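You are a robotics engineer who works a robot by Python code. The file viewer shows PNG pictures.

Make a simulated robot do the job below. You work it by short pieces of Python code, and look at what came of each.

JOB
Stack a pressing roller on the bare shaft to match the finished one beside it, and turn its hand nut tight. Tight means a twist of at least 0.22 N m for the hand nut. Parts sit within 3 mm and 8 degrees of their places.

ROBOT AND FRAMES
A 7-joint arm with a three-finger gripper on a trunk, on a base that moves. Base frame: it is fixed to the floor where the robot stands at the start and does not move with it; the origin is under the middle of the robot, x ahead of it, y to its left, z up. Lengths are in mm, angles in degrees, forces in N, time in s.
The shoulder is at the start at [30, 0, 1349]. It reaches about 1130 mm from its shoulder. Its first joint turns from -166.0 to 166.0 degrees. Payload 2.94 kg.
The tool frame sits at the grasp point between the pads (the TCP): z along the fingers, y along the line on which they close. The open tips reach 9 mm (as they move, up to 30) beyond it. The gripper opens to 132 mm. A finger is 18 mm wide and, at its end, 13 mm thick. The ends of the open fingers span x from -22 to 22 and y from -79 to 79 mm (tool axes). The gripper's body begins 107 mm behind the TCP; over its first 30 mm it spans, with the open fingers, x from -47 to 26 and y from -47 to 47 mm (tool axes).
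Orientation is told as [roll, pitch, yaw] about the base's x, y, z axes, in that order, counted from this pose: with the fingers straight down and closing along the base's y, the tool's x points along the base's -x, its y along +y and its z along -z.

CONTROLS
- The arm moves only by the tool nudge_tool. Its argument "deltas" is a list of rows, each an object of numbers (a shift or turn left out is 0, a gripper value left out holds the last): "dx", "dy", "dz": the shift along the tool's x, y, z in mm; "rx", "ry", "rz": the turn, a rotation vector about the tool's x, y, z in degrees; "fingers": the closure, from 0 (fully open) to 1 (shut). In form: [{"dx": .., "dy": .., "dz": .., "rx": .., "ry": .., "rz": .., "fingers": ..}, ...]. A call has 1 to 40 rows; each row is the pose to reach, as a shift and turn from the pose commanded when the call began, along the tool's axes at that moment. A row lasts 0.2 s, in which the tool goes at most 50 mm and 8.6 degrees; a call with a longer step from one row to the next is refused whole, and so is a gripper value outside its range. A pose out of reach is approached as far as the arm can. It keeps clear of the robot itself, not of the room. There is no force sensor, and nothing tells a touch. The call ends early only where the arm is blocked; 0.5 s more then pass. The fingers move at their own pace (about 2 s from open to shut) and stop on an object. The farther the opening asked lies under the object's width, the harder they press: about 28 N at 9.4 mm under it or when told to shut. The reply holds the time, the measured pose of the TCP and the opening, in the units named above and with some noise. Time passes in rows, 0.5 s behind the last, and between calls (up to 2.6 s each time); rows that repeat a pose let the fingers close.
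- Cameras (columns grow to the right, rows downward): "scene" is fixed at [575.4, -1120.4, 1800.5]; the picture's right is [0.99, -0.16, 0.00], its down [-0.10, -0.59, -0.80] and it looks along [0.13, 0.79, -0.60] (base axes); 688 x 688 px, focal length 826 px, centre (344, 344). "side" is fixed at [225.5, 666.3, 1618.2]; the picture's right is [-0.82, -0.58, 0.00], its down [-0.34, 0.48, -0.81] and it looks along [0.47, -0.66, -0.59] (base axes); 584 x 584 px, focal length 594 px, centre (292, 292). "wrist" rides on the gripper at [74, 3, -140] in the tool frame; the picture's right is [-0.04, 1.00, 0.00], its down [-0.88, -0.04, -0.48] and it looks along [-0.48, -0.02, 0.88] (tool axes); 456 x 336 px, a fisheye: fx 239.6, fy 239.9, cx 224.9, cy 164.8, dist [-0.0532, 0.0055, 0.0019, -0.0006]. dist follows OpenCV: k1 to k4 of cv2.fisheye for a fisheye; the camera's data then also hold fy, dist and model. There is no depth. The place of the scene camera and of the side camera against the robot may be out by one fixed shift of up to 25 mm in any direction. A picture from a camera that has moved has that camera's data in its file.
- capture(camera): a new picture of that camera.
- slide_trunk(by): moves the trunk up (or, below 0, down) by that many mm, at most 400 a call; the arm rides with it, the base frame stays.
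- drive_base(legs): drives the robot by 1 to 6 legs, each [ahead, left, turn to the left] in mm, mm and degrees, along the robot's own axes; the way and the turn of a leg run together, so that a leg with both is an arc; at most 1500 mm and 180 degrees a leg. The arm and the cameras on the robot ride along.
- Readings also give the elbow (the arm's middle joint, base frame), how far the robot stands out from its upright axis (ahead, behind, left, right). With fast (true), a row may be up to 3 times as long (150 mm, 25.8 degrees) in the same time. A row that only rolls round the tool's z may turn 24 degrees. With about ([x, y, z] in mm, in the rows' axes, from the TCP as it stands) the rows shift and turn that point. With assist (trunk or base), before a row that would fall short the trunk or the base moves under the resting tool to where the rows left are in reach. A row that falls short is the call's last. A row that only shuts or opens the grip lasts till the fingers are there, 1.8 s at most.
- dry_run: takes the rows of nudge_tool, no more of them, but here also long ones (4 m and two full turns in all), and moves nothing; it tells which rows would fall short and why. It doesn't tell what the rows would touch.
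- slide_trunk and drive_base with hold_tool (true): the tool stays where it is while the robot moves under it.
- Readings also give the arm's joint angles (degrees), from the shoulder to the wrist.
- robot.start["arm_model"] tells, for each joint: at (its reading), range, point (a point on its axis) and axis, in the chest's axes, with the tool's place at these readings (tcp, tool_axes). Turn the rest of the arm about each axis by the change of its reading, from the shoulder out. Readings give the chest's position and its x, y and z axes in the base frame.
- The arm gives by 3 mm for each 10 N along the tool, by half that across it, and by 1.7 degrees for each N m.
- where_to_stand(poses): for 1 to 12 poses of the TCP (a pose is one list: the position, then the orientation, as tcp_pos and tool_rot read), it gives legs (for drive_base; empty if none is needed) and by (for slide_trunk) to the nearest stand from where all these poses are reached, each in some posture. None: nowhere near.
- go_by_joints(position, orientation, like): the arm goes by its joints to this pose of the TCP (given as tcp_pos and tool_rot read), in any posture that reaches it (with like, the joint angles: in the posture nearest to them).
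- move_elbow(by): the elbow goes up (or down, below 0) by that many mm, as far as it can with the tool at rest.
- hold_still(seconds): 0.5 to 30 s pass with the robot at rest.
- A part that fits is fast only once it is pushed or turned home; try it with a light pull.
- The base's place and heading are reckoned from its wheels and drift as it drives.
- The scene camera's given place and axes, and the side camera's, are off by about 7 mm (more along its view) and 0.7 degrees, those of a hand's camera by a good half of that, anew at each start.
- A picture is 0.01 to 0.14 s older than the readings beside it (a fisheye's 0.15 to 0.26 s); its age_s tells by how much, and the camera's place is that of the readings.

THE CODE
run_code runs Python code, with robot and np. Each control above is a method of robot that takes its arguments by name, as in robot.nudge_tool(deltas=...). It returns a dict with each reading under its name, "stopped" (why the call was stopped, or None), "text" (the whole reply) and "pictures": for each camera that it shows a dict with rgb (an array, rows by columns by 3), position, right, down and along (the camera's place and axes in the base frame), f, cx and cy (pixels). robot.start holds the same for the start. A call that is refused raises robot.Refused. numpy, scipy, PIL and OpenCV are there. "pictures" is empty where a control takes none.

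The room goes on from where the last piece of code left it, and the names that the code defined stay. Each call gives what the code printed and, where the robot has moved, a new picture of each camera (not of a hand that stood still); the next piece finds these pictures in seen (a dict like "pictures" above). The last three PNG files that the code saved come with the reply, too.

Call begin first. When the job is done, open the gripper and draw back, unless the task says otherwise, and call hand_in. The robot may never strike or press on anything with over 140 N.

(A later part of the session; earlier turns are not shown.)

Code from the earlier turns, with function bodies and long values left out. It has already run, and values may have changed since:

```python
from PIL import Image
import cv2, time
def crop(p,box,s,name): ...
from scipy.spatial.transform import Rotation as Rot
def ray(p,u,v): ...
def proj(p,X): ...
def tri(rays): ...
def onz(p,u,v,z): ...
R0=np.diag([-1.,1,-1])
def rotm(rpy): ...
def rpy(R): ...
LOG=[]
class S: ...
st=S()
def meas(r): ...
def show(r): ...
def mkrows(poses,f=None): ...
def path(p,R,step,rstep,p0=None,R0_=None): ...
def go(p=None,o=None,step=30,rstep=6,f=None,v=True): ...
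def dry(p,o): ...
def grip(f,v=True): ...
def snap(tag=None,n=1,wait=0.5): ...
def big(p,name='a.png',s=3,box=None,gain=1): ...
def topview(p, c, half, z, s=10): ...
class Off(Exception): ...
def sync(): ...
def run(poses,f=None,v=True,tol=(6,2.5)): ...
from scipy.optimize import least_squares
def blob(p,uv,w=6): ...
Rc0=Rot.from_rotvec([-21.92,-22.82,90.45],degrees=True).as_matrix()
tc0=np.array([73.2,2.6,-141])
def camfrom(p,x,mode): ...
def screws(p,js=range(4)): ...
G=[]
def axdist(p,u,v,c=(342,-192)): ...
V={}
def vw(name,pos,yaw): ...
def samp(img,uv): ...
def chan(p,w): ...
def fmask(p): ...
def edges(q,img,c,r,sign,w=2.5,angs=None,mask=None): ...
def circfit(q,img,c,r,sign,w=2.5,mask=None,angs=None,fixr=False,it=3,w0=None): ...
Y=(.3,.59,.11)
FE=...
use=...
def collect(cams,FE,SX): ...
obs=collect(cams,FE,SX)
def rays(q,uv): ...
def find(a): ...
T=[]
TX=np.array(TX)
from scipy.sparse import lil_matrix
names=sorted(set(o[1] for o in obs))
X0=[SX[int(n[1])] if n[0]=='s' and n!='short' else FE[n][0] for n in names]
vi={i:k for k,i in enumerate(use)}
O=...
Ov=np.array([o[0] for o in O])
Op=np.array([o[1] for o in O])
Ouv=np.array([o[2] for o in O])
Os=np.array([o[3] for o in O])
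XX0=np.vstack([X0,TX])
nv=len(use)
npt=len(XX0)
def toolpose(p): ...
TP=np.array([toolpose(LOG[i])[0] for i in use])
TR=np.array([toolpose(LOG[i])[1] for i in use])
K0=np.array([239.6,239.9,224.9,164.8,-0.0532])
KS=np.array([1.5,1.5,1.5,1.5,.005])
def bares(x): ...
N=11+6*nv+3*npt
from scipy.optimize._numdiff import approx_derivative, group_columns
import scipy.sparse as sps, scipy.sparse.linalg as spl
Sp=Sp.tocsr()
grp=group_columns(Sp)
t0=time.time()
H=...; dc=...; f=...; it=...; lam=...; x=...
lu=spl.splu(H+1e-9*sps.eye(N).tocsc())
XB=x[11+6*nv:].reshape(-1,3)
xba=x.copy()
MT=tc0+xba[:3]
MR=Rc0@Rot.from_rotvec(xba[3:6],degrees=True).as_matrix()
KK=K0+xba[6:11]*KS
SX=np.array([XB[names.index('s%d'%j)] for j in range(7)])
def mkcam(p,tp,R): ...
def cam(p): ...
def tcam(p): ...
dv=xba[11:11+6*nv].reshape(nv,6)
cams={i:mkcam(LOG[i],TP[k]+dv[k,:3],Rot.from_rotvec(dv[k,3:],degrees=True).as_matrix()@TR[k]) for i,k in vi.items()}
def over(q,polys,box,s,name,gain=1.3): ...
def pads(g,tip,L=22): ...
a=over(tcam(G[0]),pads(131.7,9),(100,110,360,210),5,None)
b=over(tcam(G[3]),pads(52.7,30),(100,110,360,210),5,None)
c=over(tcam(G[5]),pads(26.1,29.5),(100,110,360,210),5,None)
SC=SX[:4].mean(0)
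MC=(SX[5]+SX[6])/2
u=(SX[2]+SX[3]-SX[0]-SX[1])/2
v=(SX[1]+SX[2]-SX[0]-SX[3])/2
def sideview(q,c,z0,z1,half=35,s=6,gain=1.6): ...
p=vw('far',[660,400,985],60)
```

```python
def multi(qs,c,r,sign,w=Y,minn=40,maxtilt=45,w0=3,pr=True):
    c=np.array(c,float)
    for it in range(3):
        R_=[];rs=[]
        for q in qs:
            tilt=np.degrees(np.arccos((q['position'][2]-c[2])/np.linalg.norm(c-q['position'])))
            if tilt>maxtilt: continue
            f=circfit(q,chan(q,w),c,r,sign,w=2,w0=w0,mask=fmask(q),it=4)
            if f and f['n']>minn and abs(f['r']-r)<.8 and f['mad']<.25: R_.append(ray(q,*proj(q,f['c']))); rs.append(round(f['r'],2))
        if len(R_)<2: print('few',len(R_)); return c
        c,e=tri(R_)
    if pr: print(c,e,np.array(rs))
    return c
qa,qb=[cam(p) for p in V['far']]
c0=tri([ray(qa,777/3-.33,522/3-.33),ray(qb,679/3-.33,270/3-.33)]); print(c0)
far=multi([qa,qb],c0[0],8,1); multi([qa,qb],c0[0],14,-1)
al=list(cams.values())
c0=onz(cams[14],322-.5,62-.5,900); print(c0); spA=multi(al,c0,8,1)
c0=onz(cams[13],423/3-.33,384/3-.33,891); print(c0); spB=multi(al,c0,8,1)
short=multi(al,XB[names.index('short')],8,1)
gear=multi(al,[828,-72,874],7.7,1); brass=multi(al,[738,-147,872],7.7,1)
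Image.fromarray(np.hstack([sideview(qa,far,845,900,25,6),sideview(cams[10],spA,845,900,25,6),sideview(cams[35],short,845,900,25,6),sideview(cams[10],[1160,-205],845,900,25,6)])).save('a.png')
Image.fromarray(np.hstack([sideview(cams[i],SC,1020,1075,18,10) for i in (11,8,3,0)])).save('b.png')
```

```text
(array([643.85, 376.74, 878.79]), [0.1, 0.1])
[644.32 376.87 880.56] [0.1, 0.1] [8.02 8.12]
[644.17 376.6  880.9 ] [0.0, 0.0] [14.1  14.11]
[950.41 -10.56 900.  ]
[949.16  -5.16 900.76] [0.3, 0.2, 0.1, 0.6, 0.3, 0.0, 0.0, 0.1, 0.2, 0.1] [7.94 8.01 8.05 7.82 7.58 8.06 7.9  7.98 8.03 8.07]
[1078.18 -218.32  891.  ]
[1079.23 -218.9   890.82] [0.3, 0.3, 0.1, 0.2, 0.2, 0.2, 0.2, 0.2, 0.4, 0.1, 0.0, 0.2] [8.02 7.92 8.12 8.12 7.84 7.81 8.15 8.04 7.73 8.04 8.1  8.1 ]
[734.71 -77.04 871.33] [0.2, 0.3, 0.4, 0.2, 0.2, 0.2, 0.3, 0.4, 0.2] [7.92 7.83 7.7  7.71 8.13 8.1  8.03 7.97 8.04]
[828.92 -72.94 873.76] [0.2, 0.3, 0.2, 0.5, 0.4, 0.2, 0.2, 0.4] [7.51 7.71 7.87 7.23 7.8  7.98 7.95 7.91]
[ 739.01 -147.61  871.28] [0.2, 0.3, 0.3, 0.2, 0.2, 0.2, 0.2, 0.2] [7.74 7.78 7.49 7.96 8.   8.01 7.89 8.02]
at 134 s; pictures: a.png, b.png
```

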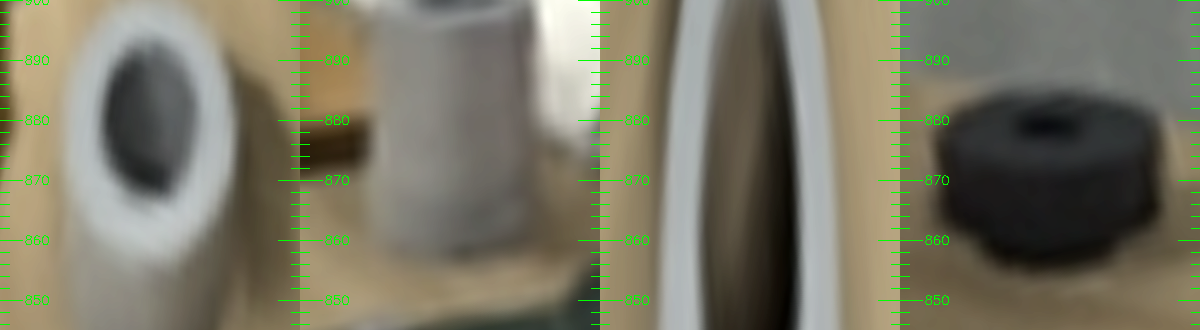

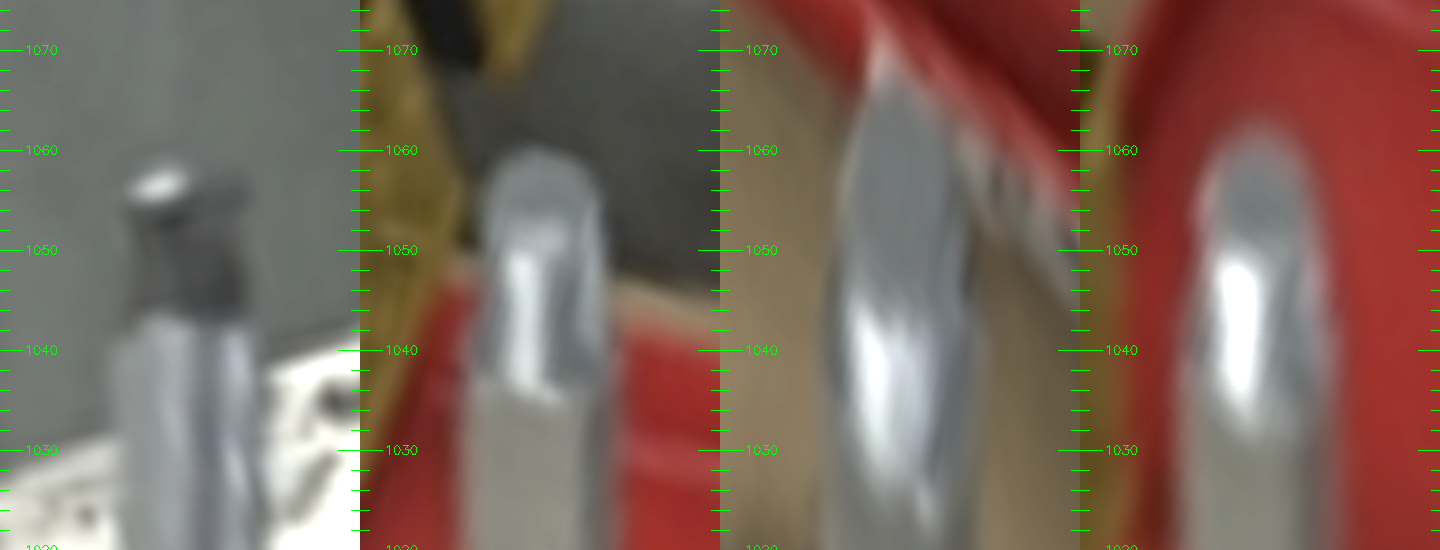

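```python
def ring(c,r,z=None,n=73):
    a=np.linspace(0,2*np.pi,n); return np.stack([c[0]+r*np.cos(a),c[1]+r*np.sin(a),np.full(n,c[2] if z is None else z)],1)
def dee(c,r,fl,ang,z=None):
    a0=np.arccos(fl/r); a=np.radians(ang)+np.r_[np.linspace(a0,2*np.pi-a0,60),a0]
    return np.stack([c[0]+r*np.cos(a),c[1]+r*np.sin(a),np.full(len(a),c[2] if z is None else z)],1)
ims=[]
for i in (14,13,7):
    u,v=proj(cams[i],[SC[0],SC[1],1050]).astype(int)
    ims.append(over(cams[i],[ring(SC,6,1055),dee(SC,7.5,6,190.3,1040)],(u-24,v-24,u+24,v+24),10,None,1.8))
Image.fromarray(np.hstack(ims)).save('a.png')
def mapview(q,c,half,z,s,polys=(),gain=1.3):
    im=np.clip(topview(q,c,half,z,s)*gain,0,255).astype(np.uint8)
    for X in polys:
        uv=np.stack([(X[:,1]-c[1]+half)*s-.5,(X[:,0]-c[0]+half)*s-.5],1)
        cv2.polylines(im,[(uv*16).round().astype(np.int32)],False,(0,255,0),1,cv2.LINE_AA,4)
    return im
def foot(c,yaw,g):
    R=Rot.from_euler('z',yaw,degrees=True).as_matrix()[:2,:2]
    return [np.array([[a,y],[b,y],[b,y+t],[a,y+t],[a,y]])@R.T+c[:2] for a,b,y,t in((-9,9,-g/2,-13),(-22,-4,g/2,13),(4,22,g/2,13))]
bearing=XB[names.index('bearing')].copy(); black=XB[names.index('black')].copy(); orange=XB[names.index('orange')].copy()
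Image.fromarray(np.hstack([mapview(cams[35],bearing,90,865,4,foot(bearing,10,60)),mapview(qb,far,90,865,4,foot(far,90,46))])).save('b.png')
```

```text
at 134 s; pictures: a.png, b.png
```

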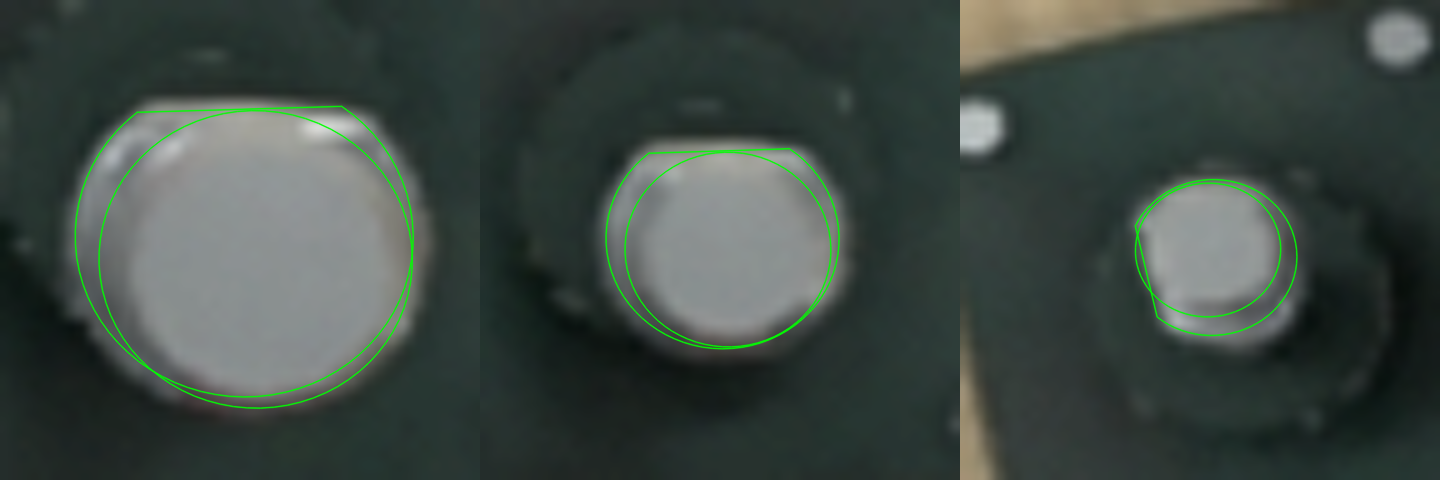

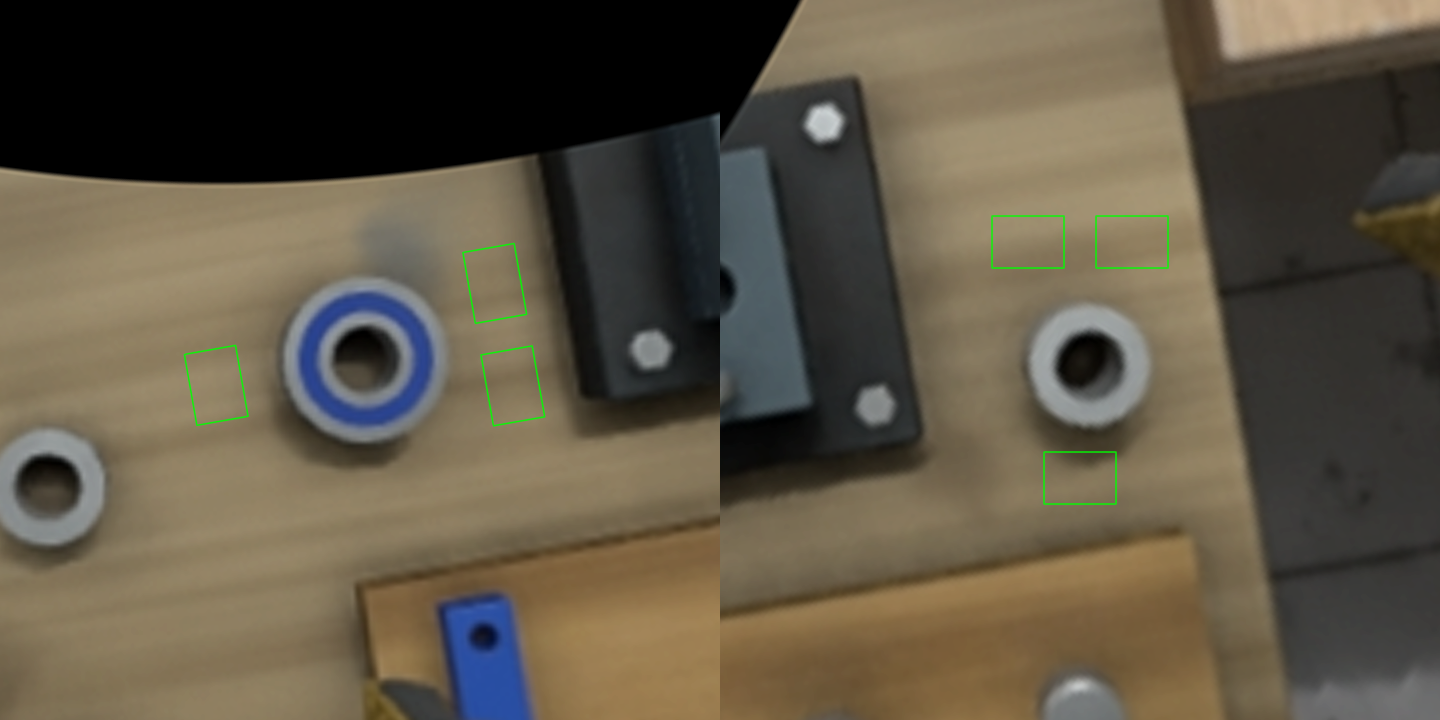

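```python
def pnp(p,js=range(7),v=False):
    q=cam(p); m=fmask(p); tp,R=q['tp'],q['tR']; img=chan(p,Y)
    for it in range(2):
        ob=[]
        for j in js:
            X=SX[j]; uv=proj(q,X)
            if not(3<uv[0]<452 and 3<uv[1]<335) or not m[int(uv[1]),int(uv[0])]: continue
            f=circfit(q,img,X,4.2,-1,w=2.2,w0=3,mask=m,it=4)
            if f and f['n']>60 and 3.3<f['r']<5 and f['mad']<.3 and f['sg']>8 and np.linalg.norm(f['c']-X)<4: ob.append((X,proj(q,f['c'])))
        if not ob: return q
        def rs(d):
            qq=mkcam(p,tp+d[:3],Rot.from_rotvec(d[3:],degrees=True).as_matrix()@R)
            return np.concatenate([(proj(qq,X)-uv)/.1 for X,uv in ob]+[d[:3]/.5,d[3:]/.06])
        s=least_squares(rs,np.zeros(6),loss='soft_l1',f_scale=2); d=s.x
        q=mkcam(p,tp+d[:3],Rot.from_rotvec(d[3:],degrees=True).as_matrix()@R)
    q['nscr']=len(ob)
    if v: print('pnp',len(ob),d,'rms',np.sqrt(np.mean(s.fun[:-6]**2))*.1)
    return q
def fwd(yaw): return np.array([np.cos(np.radians(yaw)),np.sin(np.radians(yaw)),0])
def left(yaw): return fwd(yaw+90)
go([700,230,1100],[0,0,45]); go([850,-50,1130],[0,0,10],f=0.5)
def under(c,yaw,z,back=0): 
    p=np.array([c[0],c[1],z])+fwd(yaw)*(MT[0]-back)-left(yaw)*MT[1]; return p
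go(under(SC,10,1130),[0,0,10])
SV=[]
go(under(SC,10,985),step=20)
for yaw in (10,-8,-25):
    go(under(SC,yaw,985),[0,0,yaw],step=10); p=snap('tip',4); SV.append(pnp(p,v=True))
go(under(SC,10,985),[0,0,10],step=10)
go(under(SC,28,985),[0,0,28],step=10); p=snap('tip',4); SV.append(pnp(p,v=True))
go(under(SC,10,1000),[0,0,10],step=10); go(under(SC,10,1130),step=20)
Image.fromarray(np.hstack([mapview(q,SC,12,1040,15,[dee(SC,7.9,6.3,190.3,1040)],1.8) for q in SV])).save('a.png')
```

```text
t 135.6 tcp [702.6, 229.7, 1102.6] rot [0.3, -0.3, 45.1] gap 86.0 q [-51.8, -0.2, 31.4, 89.1, 0.3, 59.1, 6.6] stopped None | cmd [ 700.  230. 1100.] [ 0.  0. 45.]
t 138.3 tcp [849.3, -50.1, 1132.1] rot [0.2, -0.1, 9.7] gap 65.5 q [-16.1, -5.5, 30.2, 93.4, 0.3, 61.5, 6.2] stopped None | cmd [ 850.  -50. 1130.] [ 0.  0. 10.]
t 140.8 tcp [1041.5, -102.0, 1131.0] rot [0.2, -0.1, 9.7] gap 65.5 q [-7.4, 21.1, 21.8, 65.6, 0.2, 70.9, -2.5] stopped None | cmd [1041.37  -99.72 1130.  ] [ 0.  0. 10.]
t 143.6 tcp [1041.9, -100.4, 987.8] rot [0.2, -0.1, 9.7] gap 65.5 q [-7.5, 25.3, 28.7, 69.3, 0.3, 56.2, -2.5] stopped None | cmd [1041.37  -99.72  985.  ] [ 0.  0. 10.]
t 143.8 tcp [1042.1, -100.3, 987.6] rot [0.2, -0.1, 9.7] gap 65.5 q [-7.5, 25.3, 28.7, 69.3, 0.3, 56.2, -2.4] stopped None | cmd [1041.37  -99.72  985.  ] [ 0.  0. 10.]
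pnp 7 [ 0.52 -0.18 -0.36 -0.04 -0.01  0.08] rms 0.11688668547701982
t 145.3 tcp [1041.1, -126.0, 986.0] rot [0.0, 0.0, -8.3] gap 65.5 q [-5.5, 25.0, 28.8, 69.8, 0.2, 56.1, 13.7] stopped None | cmd [1040.96 -124.57  985.  ] [ 0.  0. -8.]
pnp 7 [ 0.44 -0.04  0.54 -0.03  0.01  0.  ] rms 0.07614797212441818
t 146.8 tcp [1033.6, -147.7, 987.4] rot [0.4, 0.0, -25.0] gap 65.5 q [-3.5, 23.4, 29.5, 71.6, 0.5, 55.1, 28.3] stopped None | cmd [1033.53 -146.84  985.  ] [  0.   0. -25.]
pnp 6 [-0.04 -0.44  0.04 -0.09  0.03  0.03] rms 0.1417298476122664
t 149.1 tcp [1041.8, -100.6, 986.8] rot [0.1, -0.1, 10.2] gap 65.5 q [-7.5, 25.5, 28.4, 69.4, 0.3, 56.4, -2.8] stopped None | cmd [1041.37  -99.72  985.  ] [ 0.  0. 10.]
t 150.3 tcp [1034.8, -76.8, 987.6] rot [0.2, -0.4, 28.2] gap 65.5 q [-9.6, 24.6, 28.8, 70.3, 0.4, 55.6, -18.8] stopped None | cmd [1034.08  -75.95  985.  ] [ 0.  0. 28.]
pnp 5 [ 0.94 -0.25 -0.22 -0.01 -0.02 -0.01] rms 0.06278816443377287
t 151.9 tcp [1040.7, -100.1, 1002.5] rot [0.0, -0.1, 9.6] gap 65.5 q [-7.6, 24.9, 27.6, 69.3, 0.2, 57.7, -2.2] stopped None | cmd [1041.37  -99.72 1000.  ] [ 0.  0. 10.]
t 153.8 tcp [1040.9, -100.1, 1131.9] rot [0.0, -0.2, 9.9] gap 65.5 q [-7.6, 21.4, 21.1, 66.0, 0.1, 71.1, -2.3] stopped None | cmd [1041.37  -99.72 1130.  ] [ 0.  0. 10.]
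at 154 s; pictures: scene, wrist, side, a.png
```

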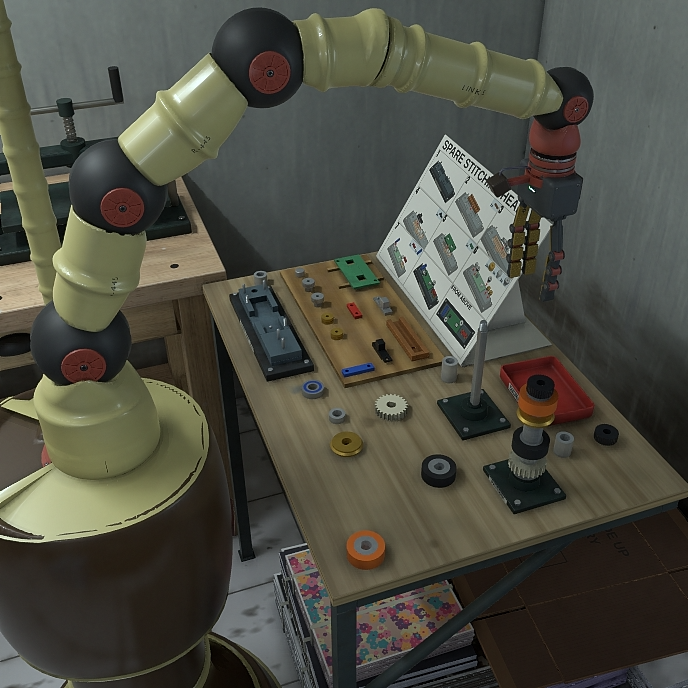

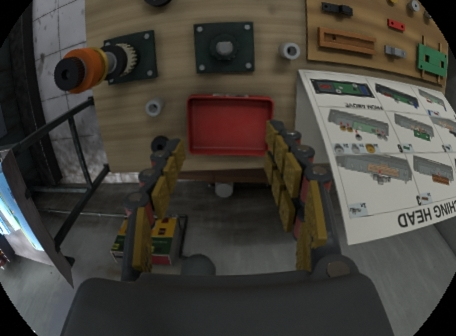

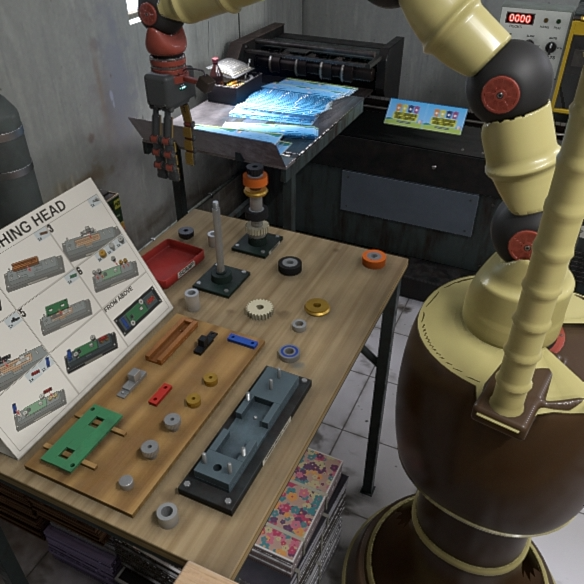

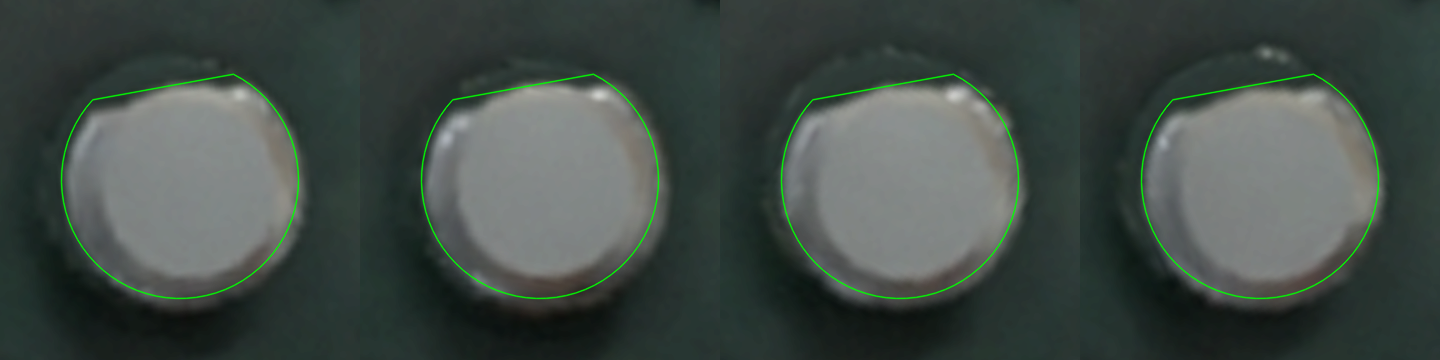

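```python
cs=[]
for q in SV:
    f=circfit(q,chan(q,Y),[SC[0]+.6,SC[1]+.3,1040],8,-1,w=1.2,angs=np.arange(-115,135,4)); print(f['c'],f['r'],f['n'],f['mad']); cs.append(f['c'])
SH=np.mean(cs,0); print(SH,SH-SC)
def fmask(p):
    m=np.ones((336,456),np.uint8); m[268:]=0; g=p['gap']; q=tcam(p); tip=30-(60-np.sqrt(max(60**2-((g-41)/2)**2,1)))
    for a,b,s_ in((-9.5,9.5,-1),(-22.5,22.5,1)):
        X=np.array([[x,s_*(g/2+t),z] for x in(a,b) for t in(0,15) for z in(-tip-.5,-tip+95)])
        cv2.fillConvexPoly(m,cv2.convexHull(proj(q,X).round().astype(np.int32)),0)
        X=np.array([[x,s_*(gg+t),z] for x in(a-3,b+3) for t in(0,20) for gg,z in((g/2,-tip+80),(20,107))])
        cv2.fillConvexPoly(m,cv2.convexHull(proj(q,X).round().astype(np.int32)),0)
    yy,xx=np.mgrid[:336,:456]; m[np.hypot(xx-225,yy-165)>238]=0; m[:2]=0; m[:,:2]=0; m[:,-2:]=0
    return m>0
def fg(g): return 1-g/131.7
def lev(yaw): return Rot.from_euler('z',yaw,degrees=True).as_matrix()
def look_part(c,r,sign,w,name='a.png',half=32,n=3,w0=3,extra=(),angs=None):
    p=snap('pick',n); q=cam(p); f=circfit(q,chan(p,w),c,r,sign,w=1.5,w0=w0,mask=fmask(p),it=4,angs=angs)
    yaw=rpy(st.R)[2]; d=f['c']-q['tp']
    print('part',f['c'],'r %.2f n %d mad %.2f'%(f['r'],f['n'],f['mad']),'tool',q['tp'],rpy(q['tR']),'rel fwd/left/up',lev(yaw).T@d,'gap',p['gap'])
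    u,v=proj(q,f['c']).astype(int)
    if name: over(q,[ring(f['c'],f['r'])]+list(extra),(max(u-60,0),max(v-50,0),u+60,v+50),7,name,1.5)
    return f['c'],q
go([850,-80,1130],[0,0,10],f=fg(56))
go([bearing[0],bearing[1],1000]); go([bearing[0],bearing[1],935],step=15)
c,q=look_part(bearing,16.3,-1,(-1,0,1))
```

```text
[ 963.29 -110.53 1040.  ] 7.963171825906264 63 0.05455942697340266
[ 963.38 -110.44 1040.  ] 8.03825256567302 63 0.06977301006786085
[ 963.23 -110.72 1040.  ] 8.02146106457214 63 0.06768339903741882
[ 963.36 -110.65 1040.  ] 7.94164140433042 63 0.05833898006519167
[ 963.31 -110.58 1040.  ] [  0.6    0.26 166.4 ]
t 155.6 tcp [850.0, -79.9, 1132.2] rot [0.0, -0.3, 9.8] gap 56.1 q [-13.0, -6.0, 29.4, 95.1, 0.0, 61.0, 3.1] stopped None | cmd [ 850.  -80. 1130.] [ 0.  0. 10.]
t 157.6 tcp [704.3, 0.2, 1002.0] rot [-0.1, -0.1, 9.9] gap 56.1 q [-29.8, -15.2, 39.5, 113.5, -0.2, 42.0, 20.1] stopped None | cmd [ 703.56    0.46 1000.  ] [ 0.  0. 10.]
t 159.0 tcp [704.1, 0.7, 936.5] rot [0.0, 0.0, 9.9] gap 56.1 q [-29.8, -10.5, 44.5, 112.8, 0.1, 33.1, 19.9] stopped None | cmd [703.56   0.46 935.  ] [ 0.  0. 10.]
part [703.07   0.46 871.09] r 16.22 n 72 mad 0.06 tool [704.02   0.9  936.3 ] [-0.01  0.01  9.9 ] rel fwd/left/up [ -1.02  -0.27 -65.21] gap 56.1
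at 159 s; pictures: scene, wrist, side, a.png
```

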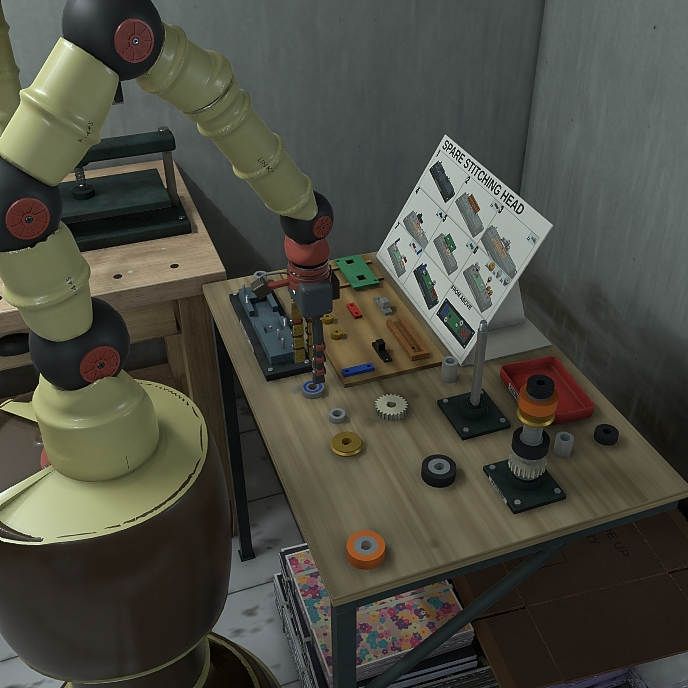

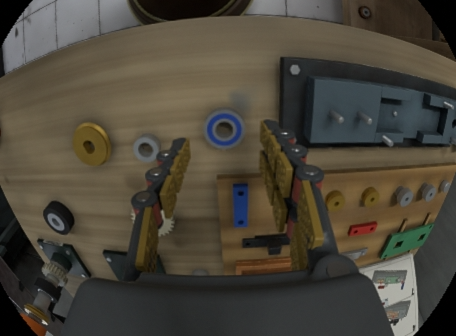

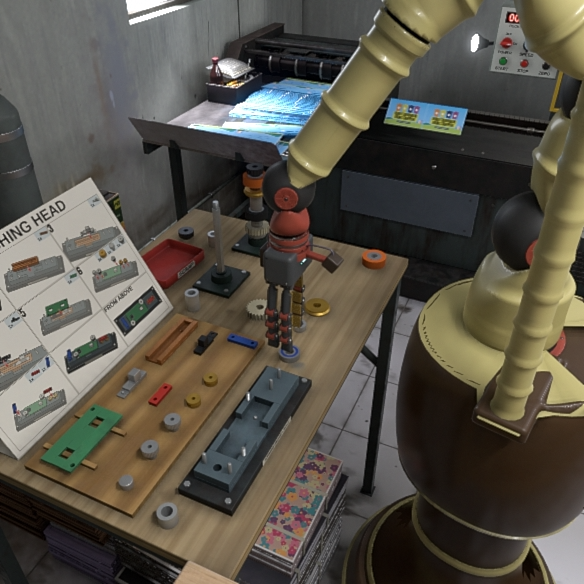

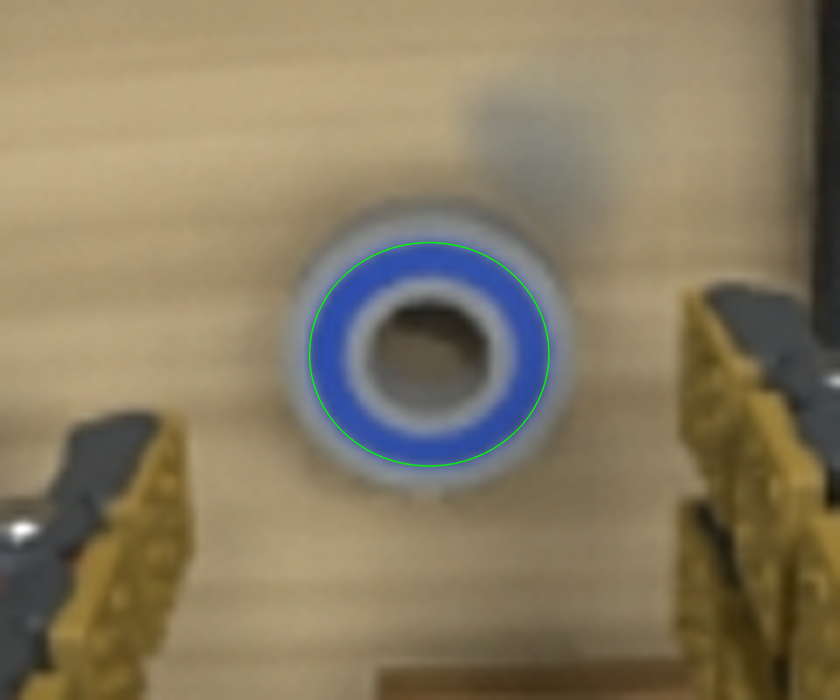

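```python
go([703.0,0.2,900],step=10); go([703.0,0.2,890.5],step=4)
c,q=look_part(bearing,16.3,-1,(-1,0,1))
print(st.r['text'])
```

```text
t 160.7 tcp [703.9, -0.3, 902.7] rot [0.0, -0.1, 9.9] gap 56.1 q [-29.7, -7.6, 47.1, 111.8, 0.1, 28.3, 19.8] stopped None | cmd [703.    0.2 900. ] [ 0.  0. 10.]
t 161.7 tcp [704.0, 0.6, 892.2] rot [0.0, 0.0, 9.9] gap 56.1 q [-29.8, -6.7, 47.9, 111.4, 0.1, 27.1, 19.9] stopped None | cmd [703.    0.2 890.5] [ 0.  0. 10.]
part [703.31   1.02 871.09] r 16.71 n 45 mad 0.44 tool [703.89   1.4  892.23] [ 0.   -0.05  9.86] rel fwd/left/up [ -0.64  -0.27 -21.14] gap 56.1
time_s: 162.2
tcp_pos: [703.9, 0.6, 892.4]
tool_rot: [0.0, -0.1, 9.9]
finger_gap: 56.1
joint angles: [-29.8, -6.7, 47.9, 111.4, 0.1, 27.1, 19.9]
elbow: [503.2, -115.0, 1509.9]
trunk travel left (down, up): [-211.0, 329.0]
robot x, y, heading: [339.6, -192.0, -0.2]
stands out: [427.0, 294.0, 277.0, 271.0]
chest position: [344.9, -188.2, 1146.4]
chest axes: [[1.0, -0.0008, -0.0028], [0.0008, 1.0, -0.0022], [0.0028, 0.0022, 1.0]]
at 162 s; pictures: scene, wrist, side, a.png
```

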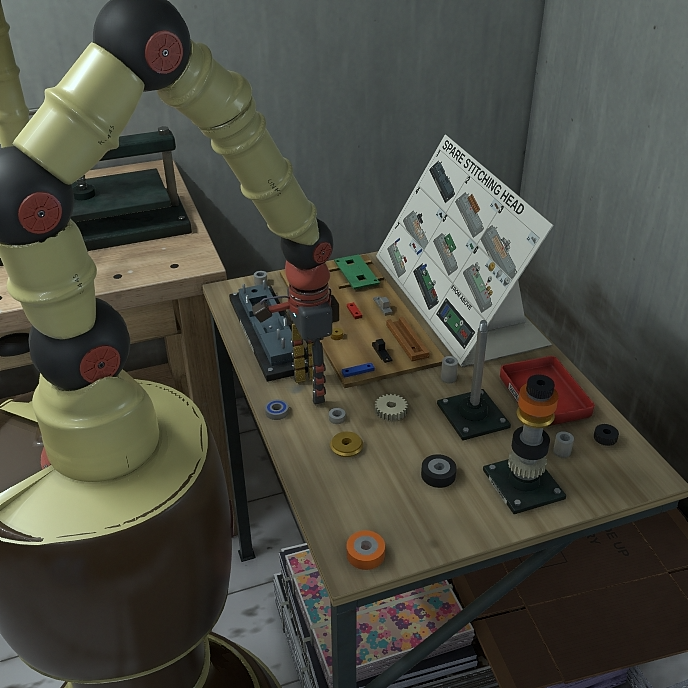

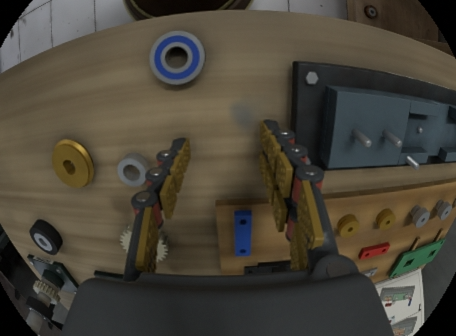

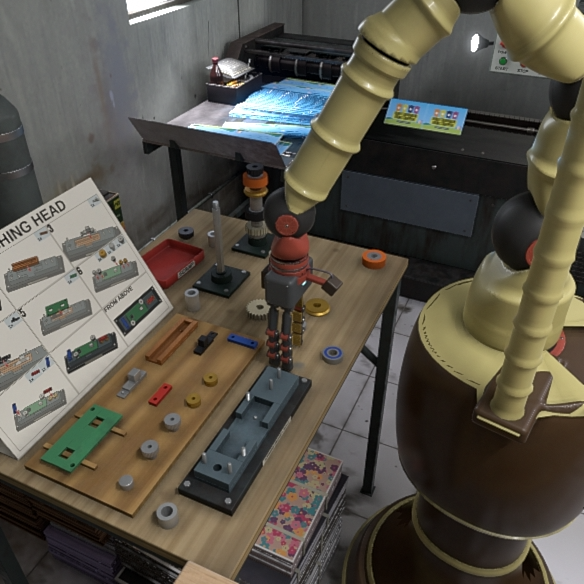

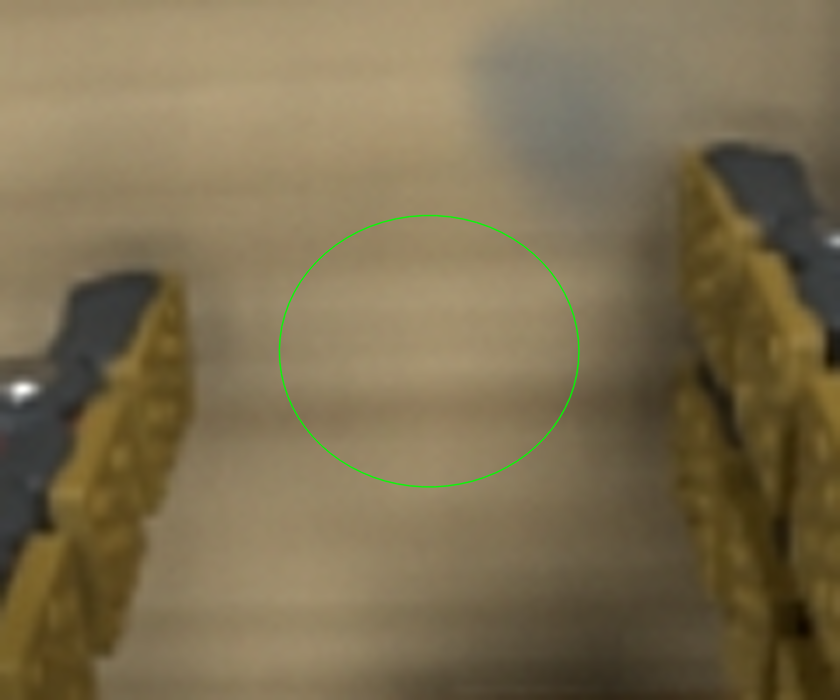

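```python
p=LOG[-1]; q=cam(p); c0=onz(q,177,56,871.1); print(c0)
go([703,0,960],step=15)
c,q=look_part(c0,16.3,-1,(-1,0,1),w0=4)
robot.hold_still(seconds=2)
c,q=look_part(c,16.3,-1,(-1,0,1),w0=4); bearing=c
big(LOG[-1],'b.png')
dry([c[0],c[1],891],[0,0,10])
```

```text
[635.34 -41.37 871.1 ]
t 163.5 tcp [702.1, 0.7, 961.9] rot [0.1, -0.1, 9.8] gap 56.1 q [-29.8, -12.4, 42.3, 113.5, 0.1, 36.3, 19.9] stopped None | cmd [703.   0. 960.] [ 0.  0. 10.]
part [634.09 -42.39 871.1 ] r 16.22 n 72 mad 0.06 tool [701.84   1.   960.9 ] [-0.04 -0.08  9.85] rel fwd/left/up [-74.25 -30.97 -89.8 ] gap 56.1
part [634.38 -42.18 871.1 ] r 16.23 n 72 mad 0.07 tool [701.99   1.1  960.8 ] [-0.04 -0.08  9.85] rel fwd/left/up [-74.1  -30.88 -89.7 ] gap 56.1
every row is in reach
at 167 s; pictures: scene, wrist, side, a.png, b.png
```

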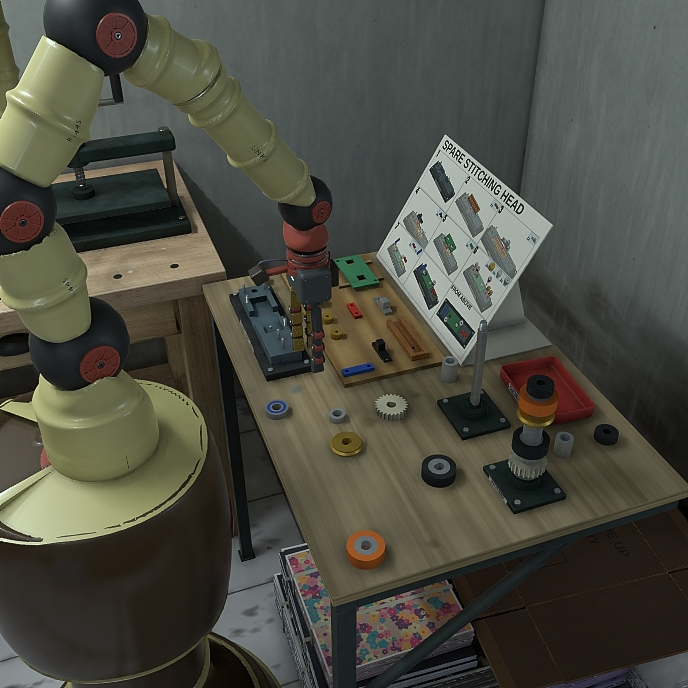

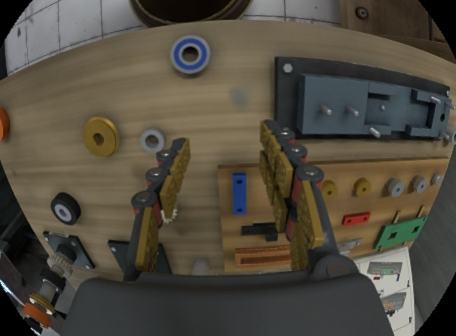

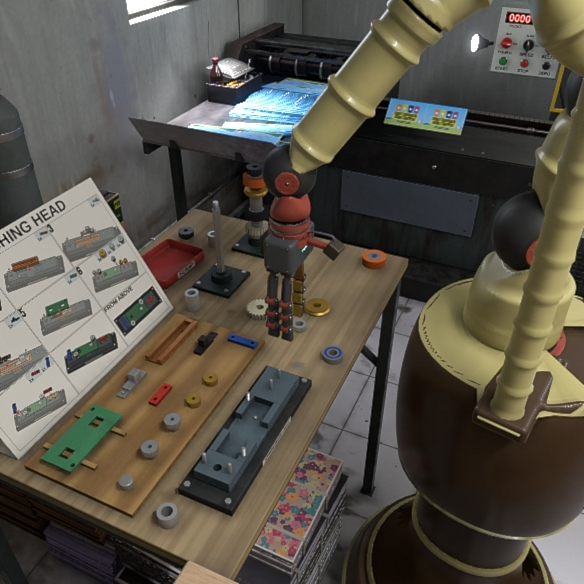

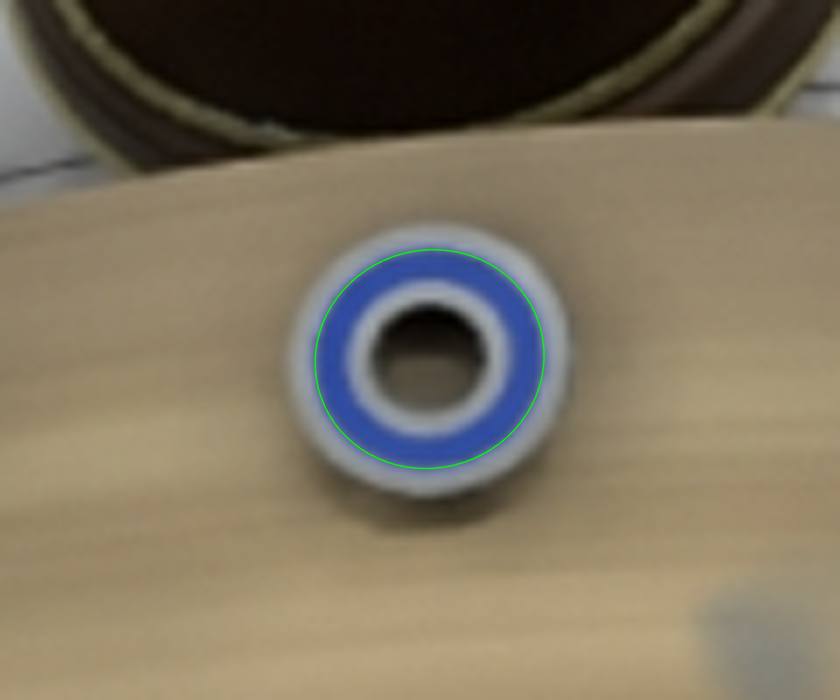

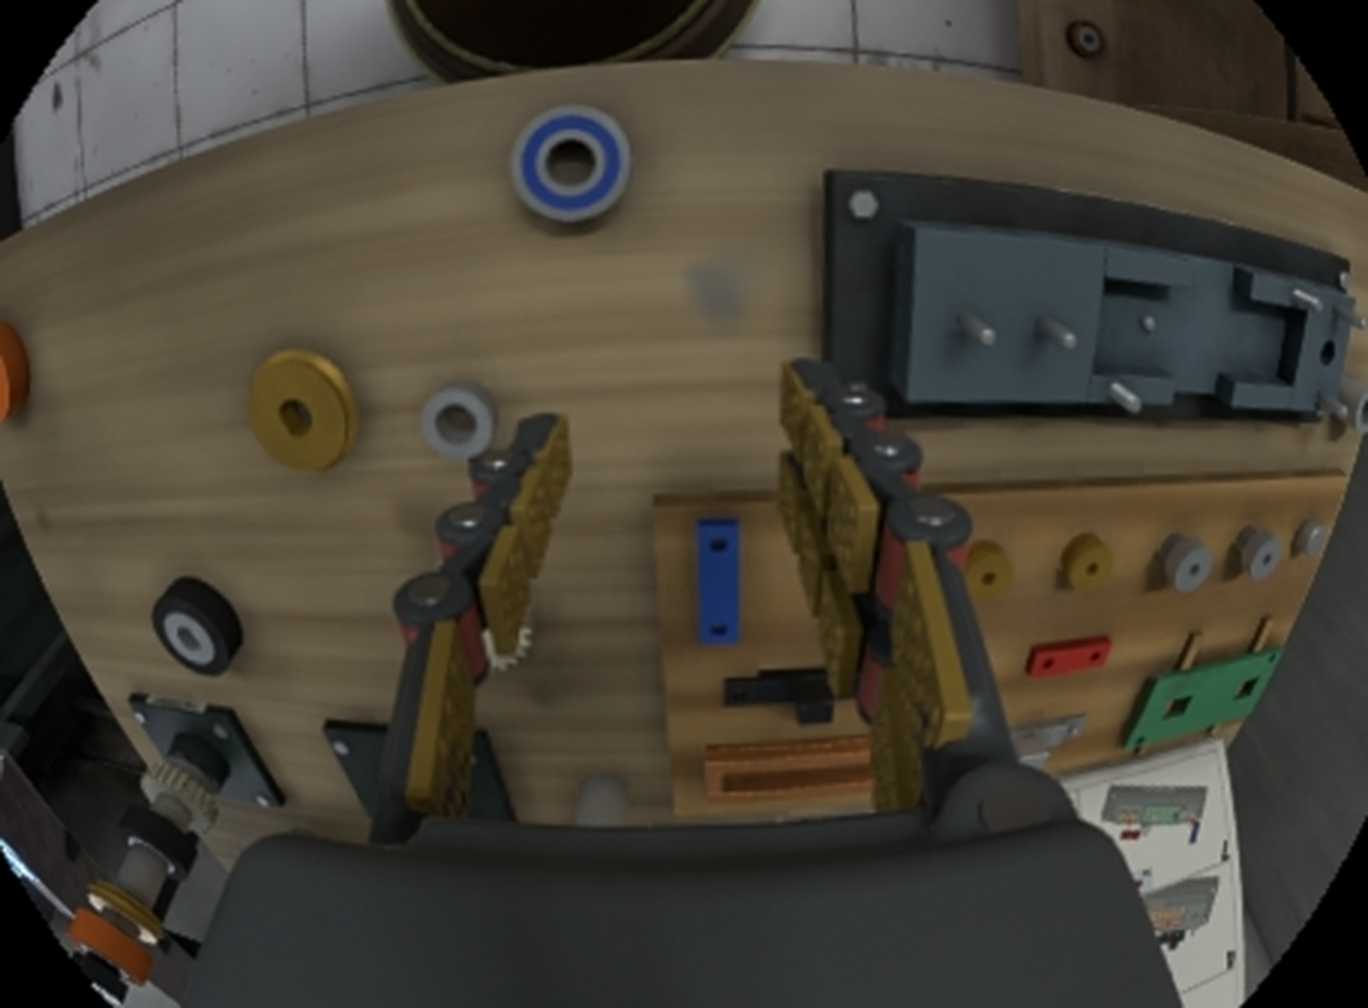

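```python
go([634.3,-42.2,950],step=15,f=fg(62)); go([634.3,-42.2,920],step=8)
c,q=look_part(bearing,16.3,-1,(-1,0,1),name=None)
t=st.p+(c-q['tp']); 
go([t[0],t[1],903],step=5); c,q=look_part(c,16.3,-1,(-1,0,1),name=None)
if abs(c-bearing).max()<3:
    go([t[0],t[1],890.5],step=4); c,q=look_part(c,16.3,-1,(-1,0,1))
```

```text
t 168.2 tcp [635.5, -41.3, 951.7] rot [0.0, -0.1, 9.8] gap 62.3 q [-29.4, -21.3, 43.7, 124.9, 0.0, 32.4, 19.5] stopped None | cmd [634.3 -42.2 950. ] [ 0.  0. 10.]
t 169.3 tcp [635.2, -42.2, 921.1] rot [0.0, 0.2, 9.9] gap 62.3 q [-29.4, -18.5, 46.8, 123.9, 0.1, 27.8, 19.5] stopped None | cmd [634.3 -42.2 920. ] [ 0.  0. 10.]
part [634.2  -42.93 871.1 ] r 16.25 n 72 mad 0.09 tool [633.97 -41.34 920.59] [-0.02  0.09  9.89] rel fwd/left/up [ -0.05  -1.61 -49.49] gap 62.3
t 171.0 tcp [635.7, -43.8, 904.0] rot [0.0, 0.1, 9.9] gap 62.3 q [-29.0, -17.1, 48.6, 123.3, 0.1, 25.0, 19.0] stopped None | cmd [634.53 -43.79 903.  ] [ 0.  0. 10.]
part [634.71 -42.73 871.1 ] r 16.25 n 72 mad 0.07 tool [634.54 -43.31 904.23] [-0.02  0.04  9.83] rel fwd/left/up [  0.27   0.54 -33.13] gap 62.3
t 172.6 tcp [633.8, -43.1, 891.8] rot [0.0, 0.1, 9.9] gap 62.3 q [-29.1, -15.8, 49.9, 122.7, 0.0, 23.1, 19.2] stopped None | cmd [634.53 -43.79 890.5 ] [ 0.  0. 10.]
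part [634.53 -42.49 871.1 ] r 16.31 n 72 mad 0.06 tool [633.98 -42.67 891.8 ] [-0.02  0.01  9.89] rel fwd/left/up [  0.58   0.08 -20.7 ] gap 62.3
at 173 s; pictures: scene, wrist, side, a.png
```

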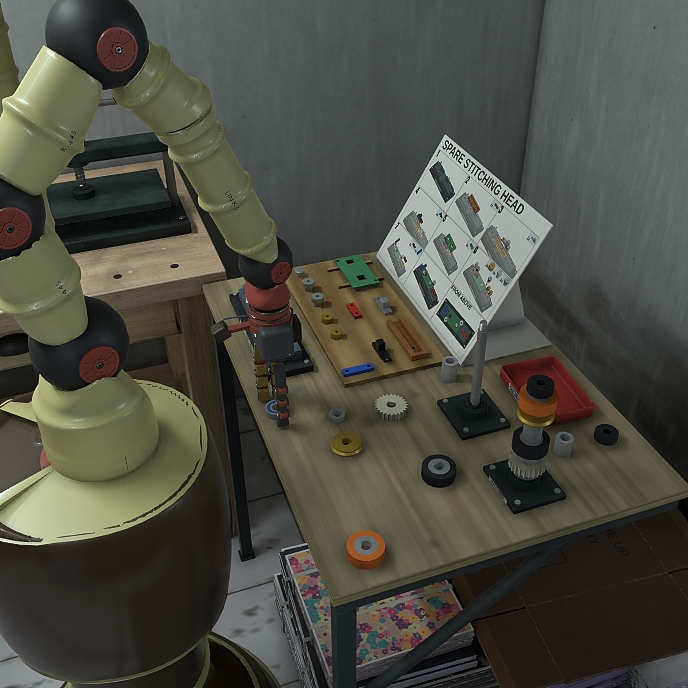

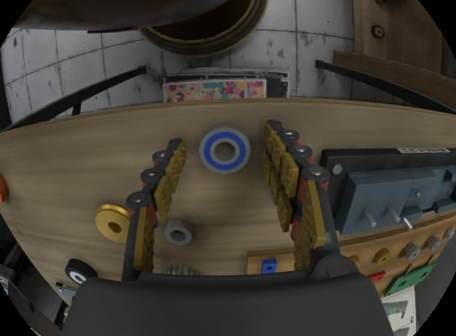

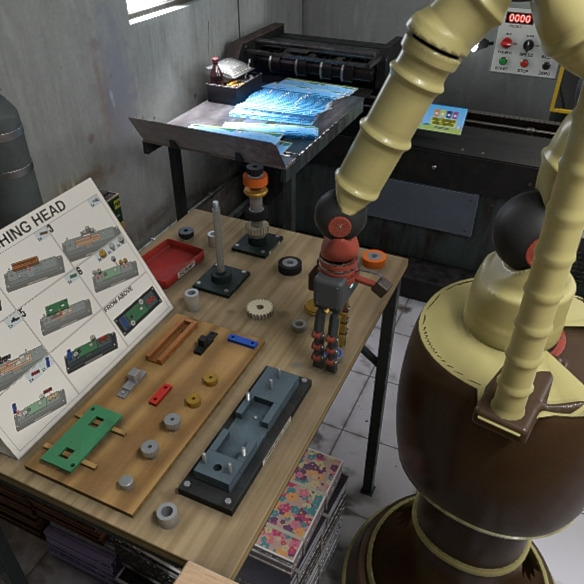

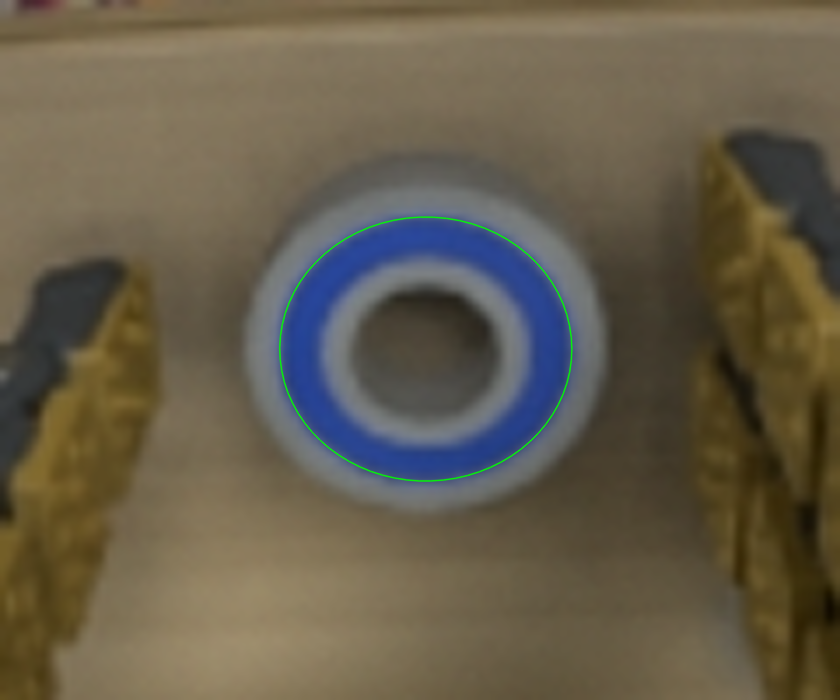

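```python
def held(z,r,sign,w,name='a.png',n=4,p=None,c0=(0,0),angs=None,extra=()):
    p=p or snap('held',n); q=tcam(p); m=fmask(p)
    f=circfit(q,chan(p,w),[c0[0],c0[1],z],r,sign,w=1.5,w0=2.5,mask=m,it=4,angs=angs)
    print('held',f['c'],'r %.2f n %d mad %.2f'%(f['r'],f['n'],f['mad']),'gap',p['gap'])
    if name: over(q,[ring(f['c'],f['r'])]+list(extra),(170,105,286,200),8,name,1.5)
    return f
grip(fg(29)); f=held(-20.7,16.3,-1,(-1,0,1),name=None)
go(st.p+[0,0,30],step=8); f=held(-20.7,16.3,-1,(-1,0,1)); held(-20.7,8.2,1,Y,p=LOG[-1],name=None); held(-20.7,11.7,1,(-1,0,1),p=LOG[-1],name=None)
```

```text
t 174.2 tcp [636.1, -43.0, 891.9] rot [-0.1, 0.2, 9.9] gap 38.8 q [-29.2, -15.8, 49.8, 122.7, 0.0, 23.2, 19.3] stopped None | cmd [634.53 -43.79 890.5 ] [ 0.  0. 10.]
held [  0.36   0.4  -20.7 ] r 16.22 n 72 mad 0.10 gap 38.8
t 176.0 tcp [635.7, -43.8, 921.3] rot [-0.1, 0.2, 9.9] gap 38.8 q [-29.1, -18.5, 46.6, 124.1, 0.0, 27.8, 19.2] stopped None | cmd [634.53 -43.79 920.5 ] [ 0.  0. 10.]
held [  0.4   0.4 -20.7] r 16.26 n 72 mad 0.07 gap 38.8
held [  0.52   0.41 -20.7 ] r 8.28 n 69 mad 0.09 gap 38.8
held [  0.44   0.36 -20.7 ] r 11.58 n 72 mad 0.08 gap 38.8
at 176 s; pictures: scene, wrist, side, a.png
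```

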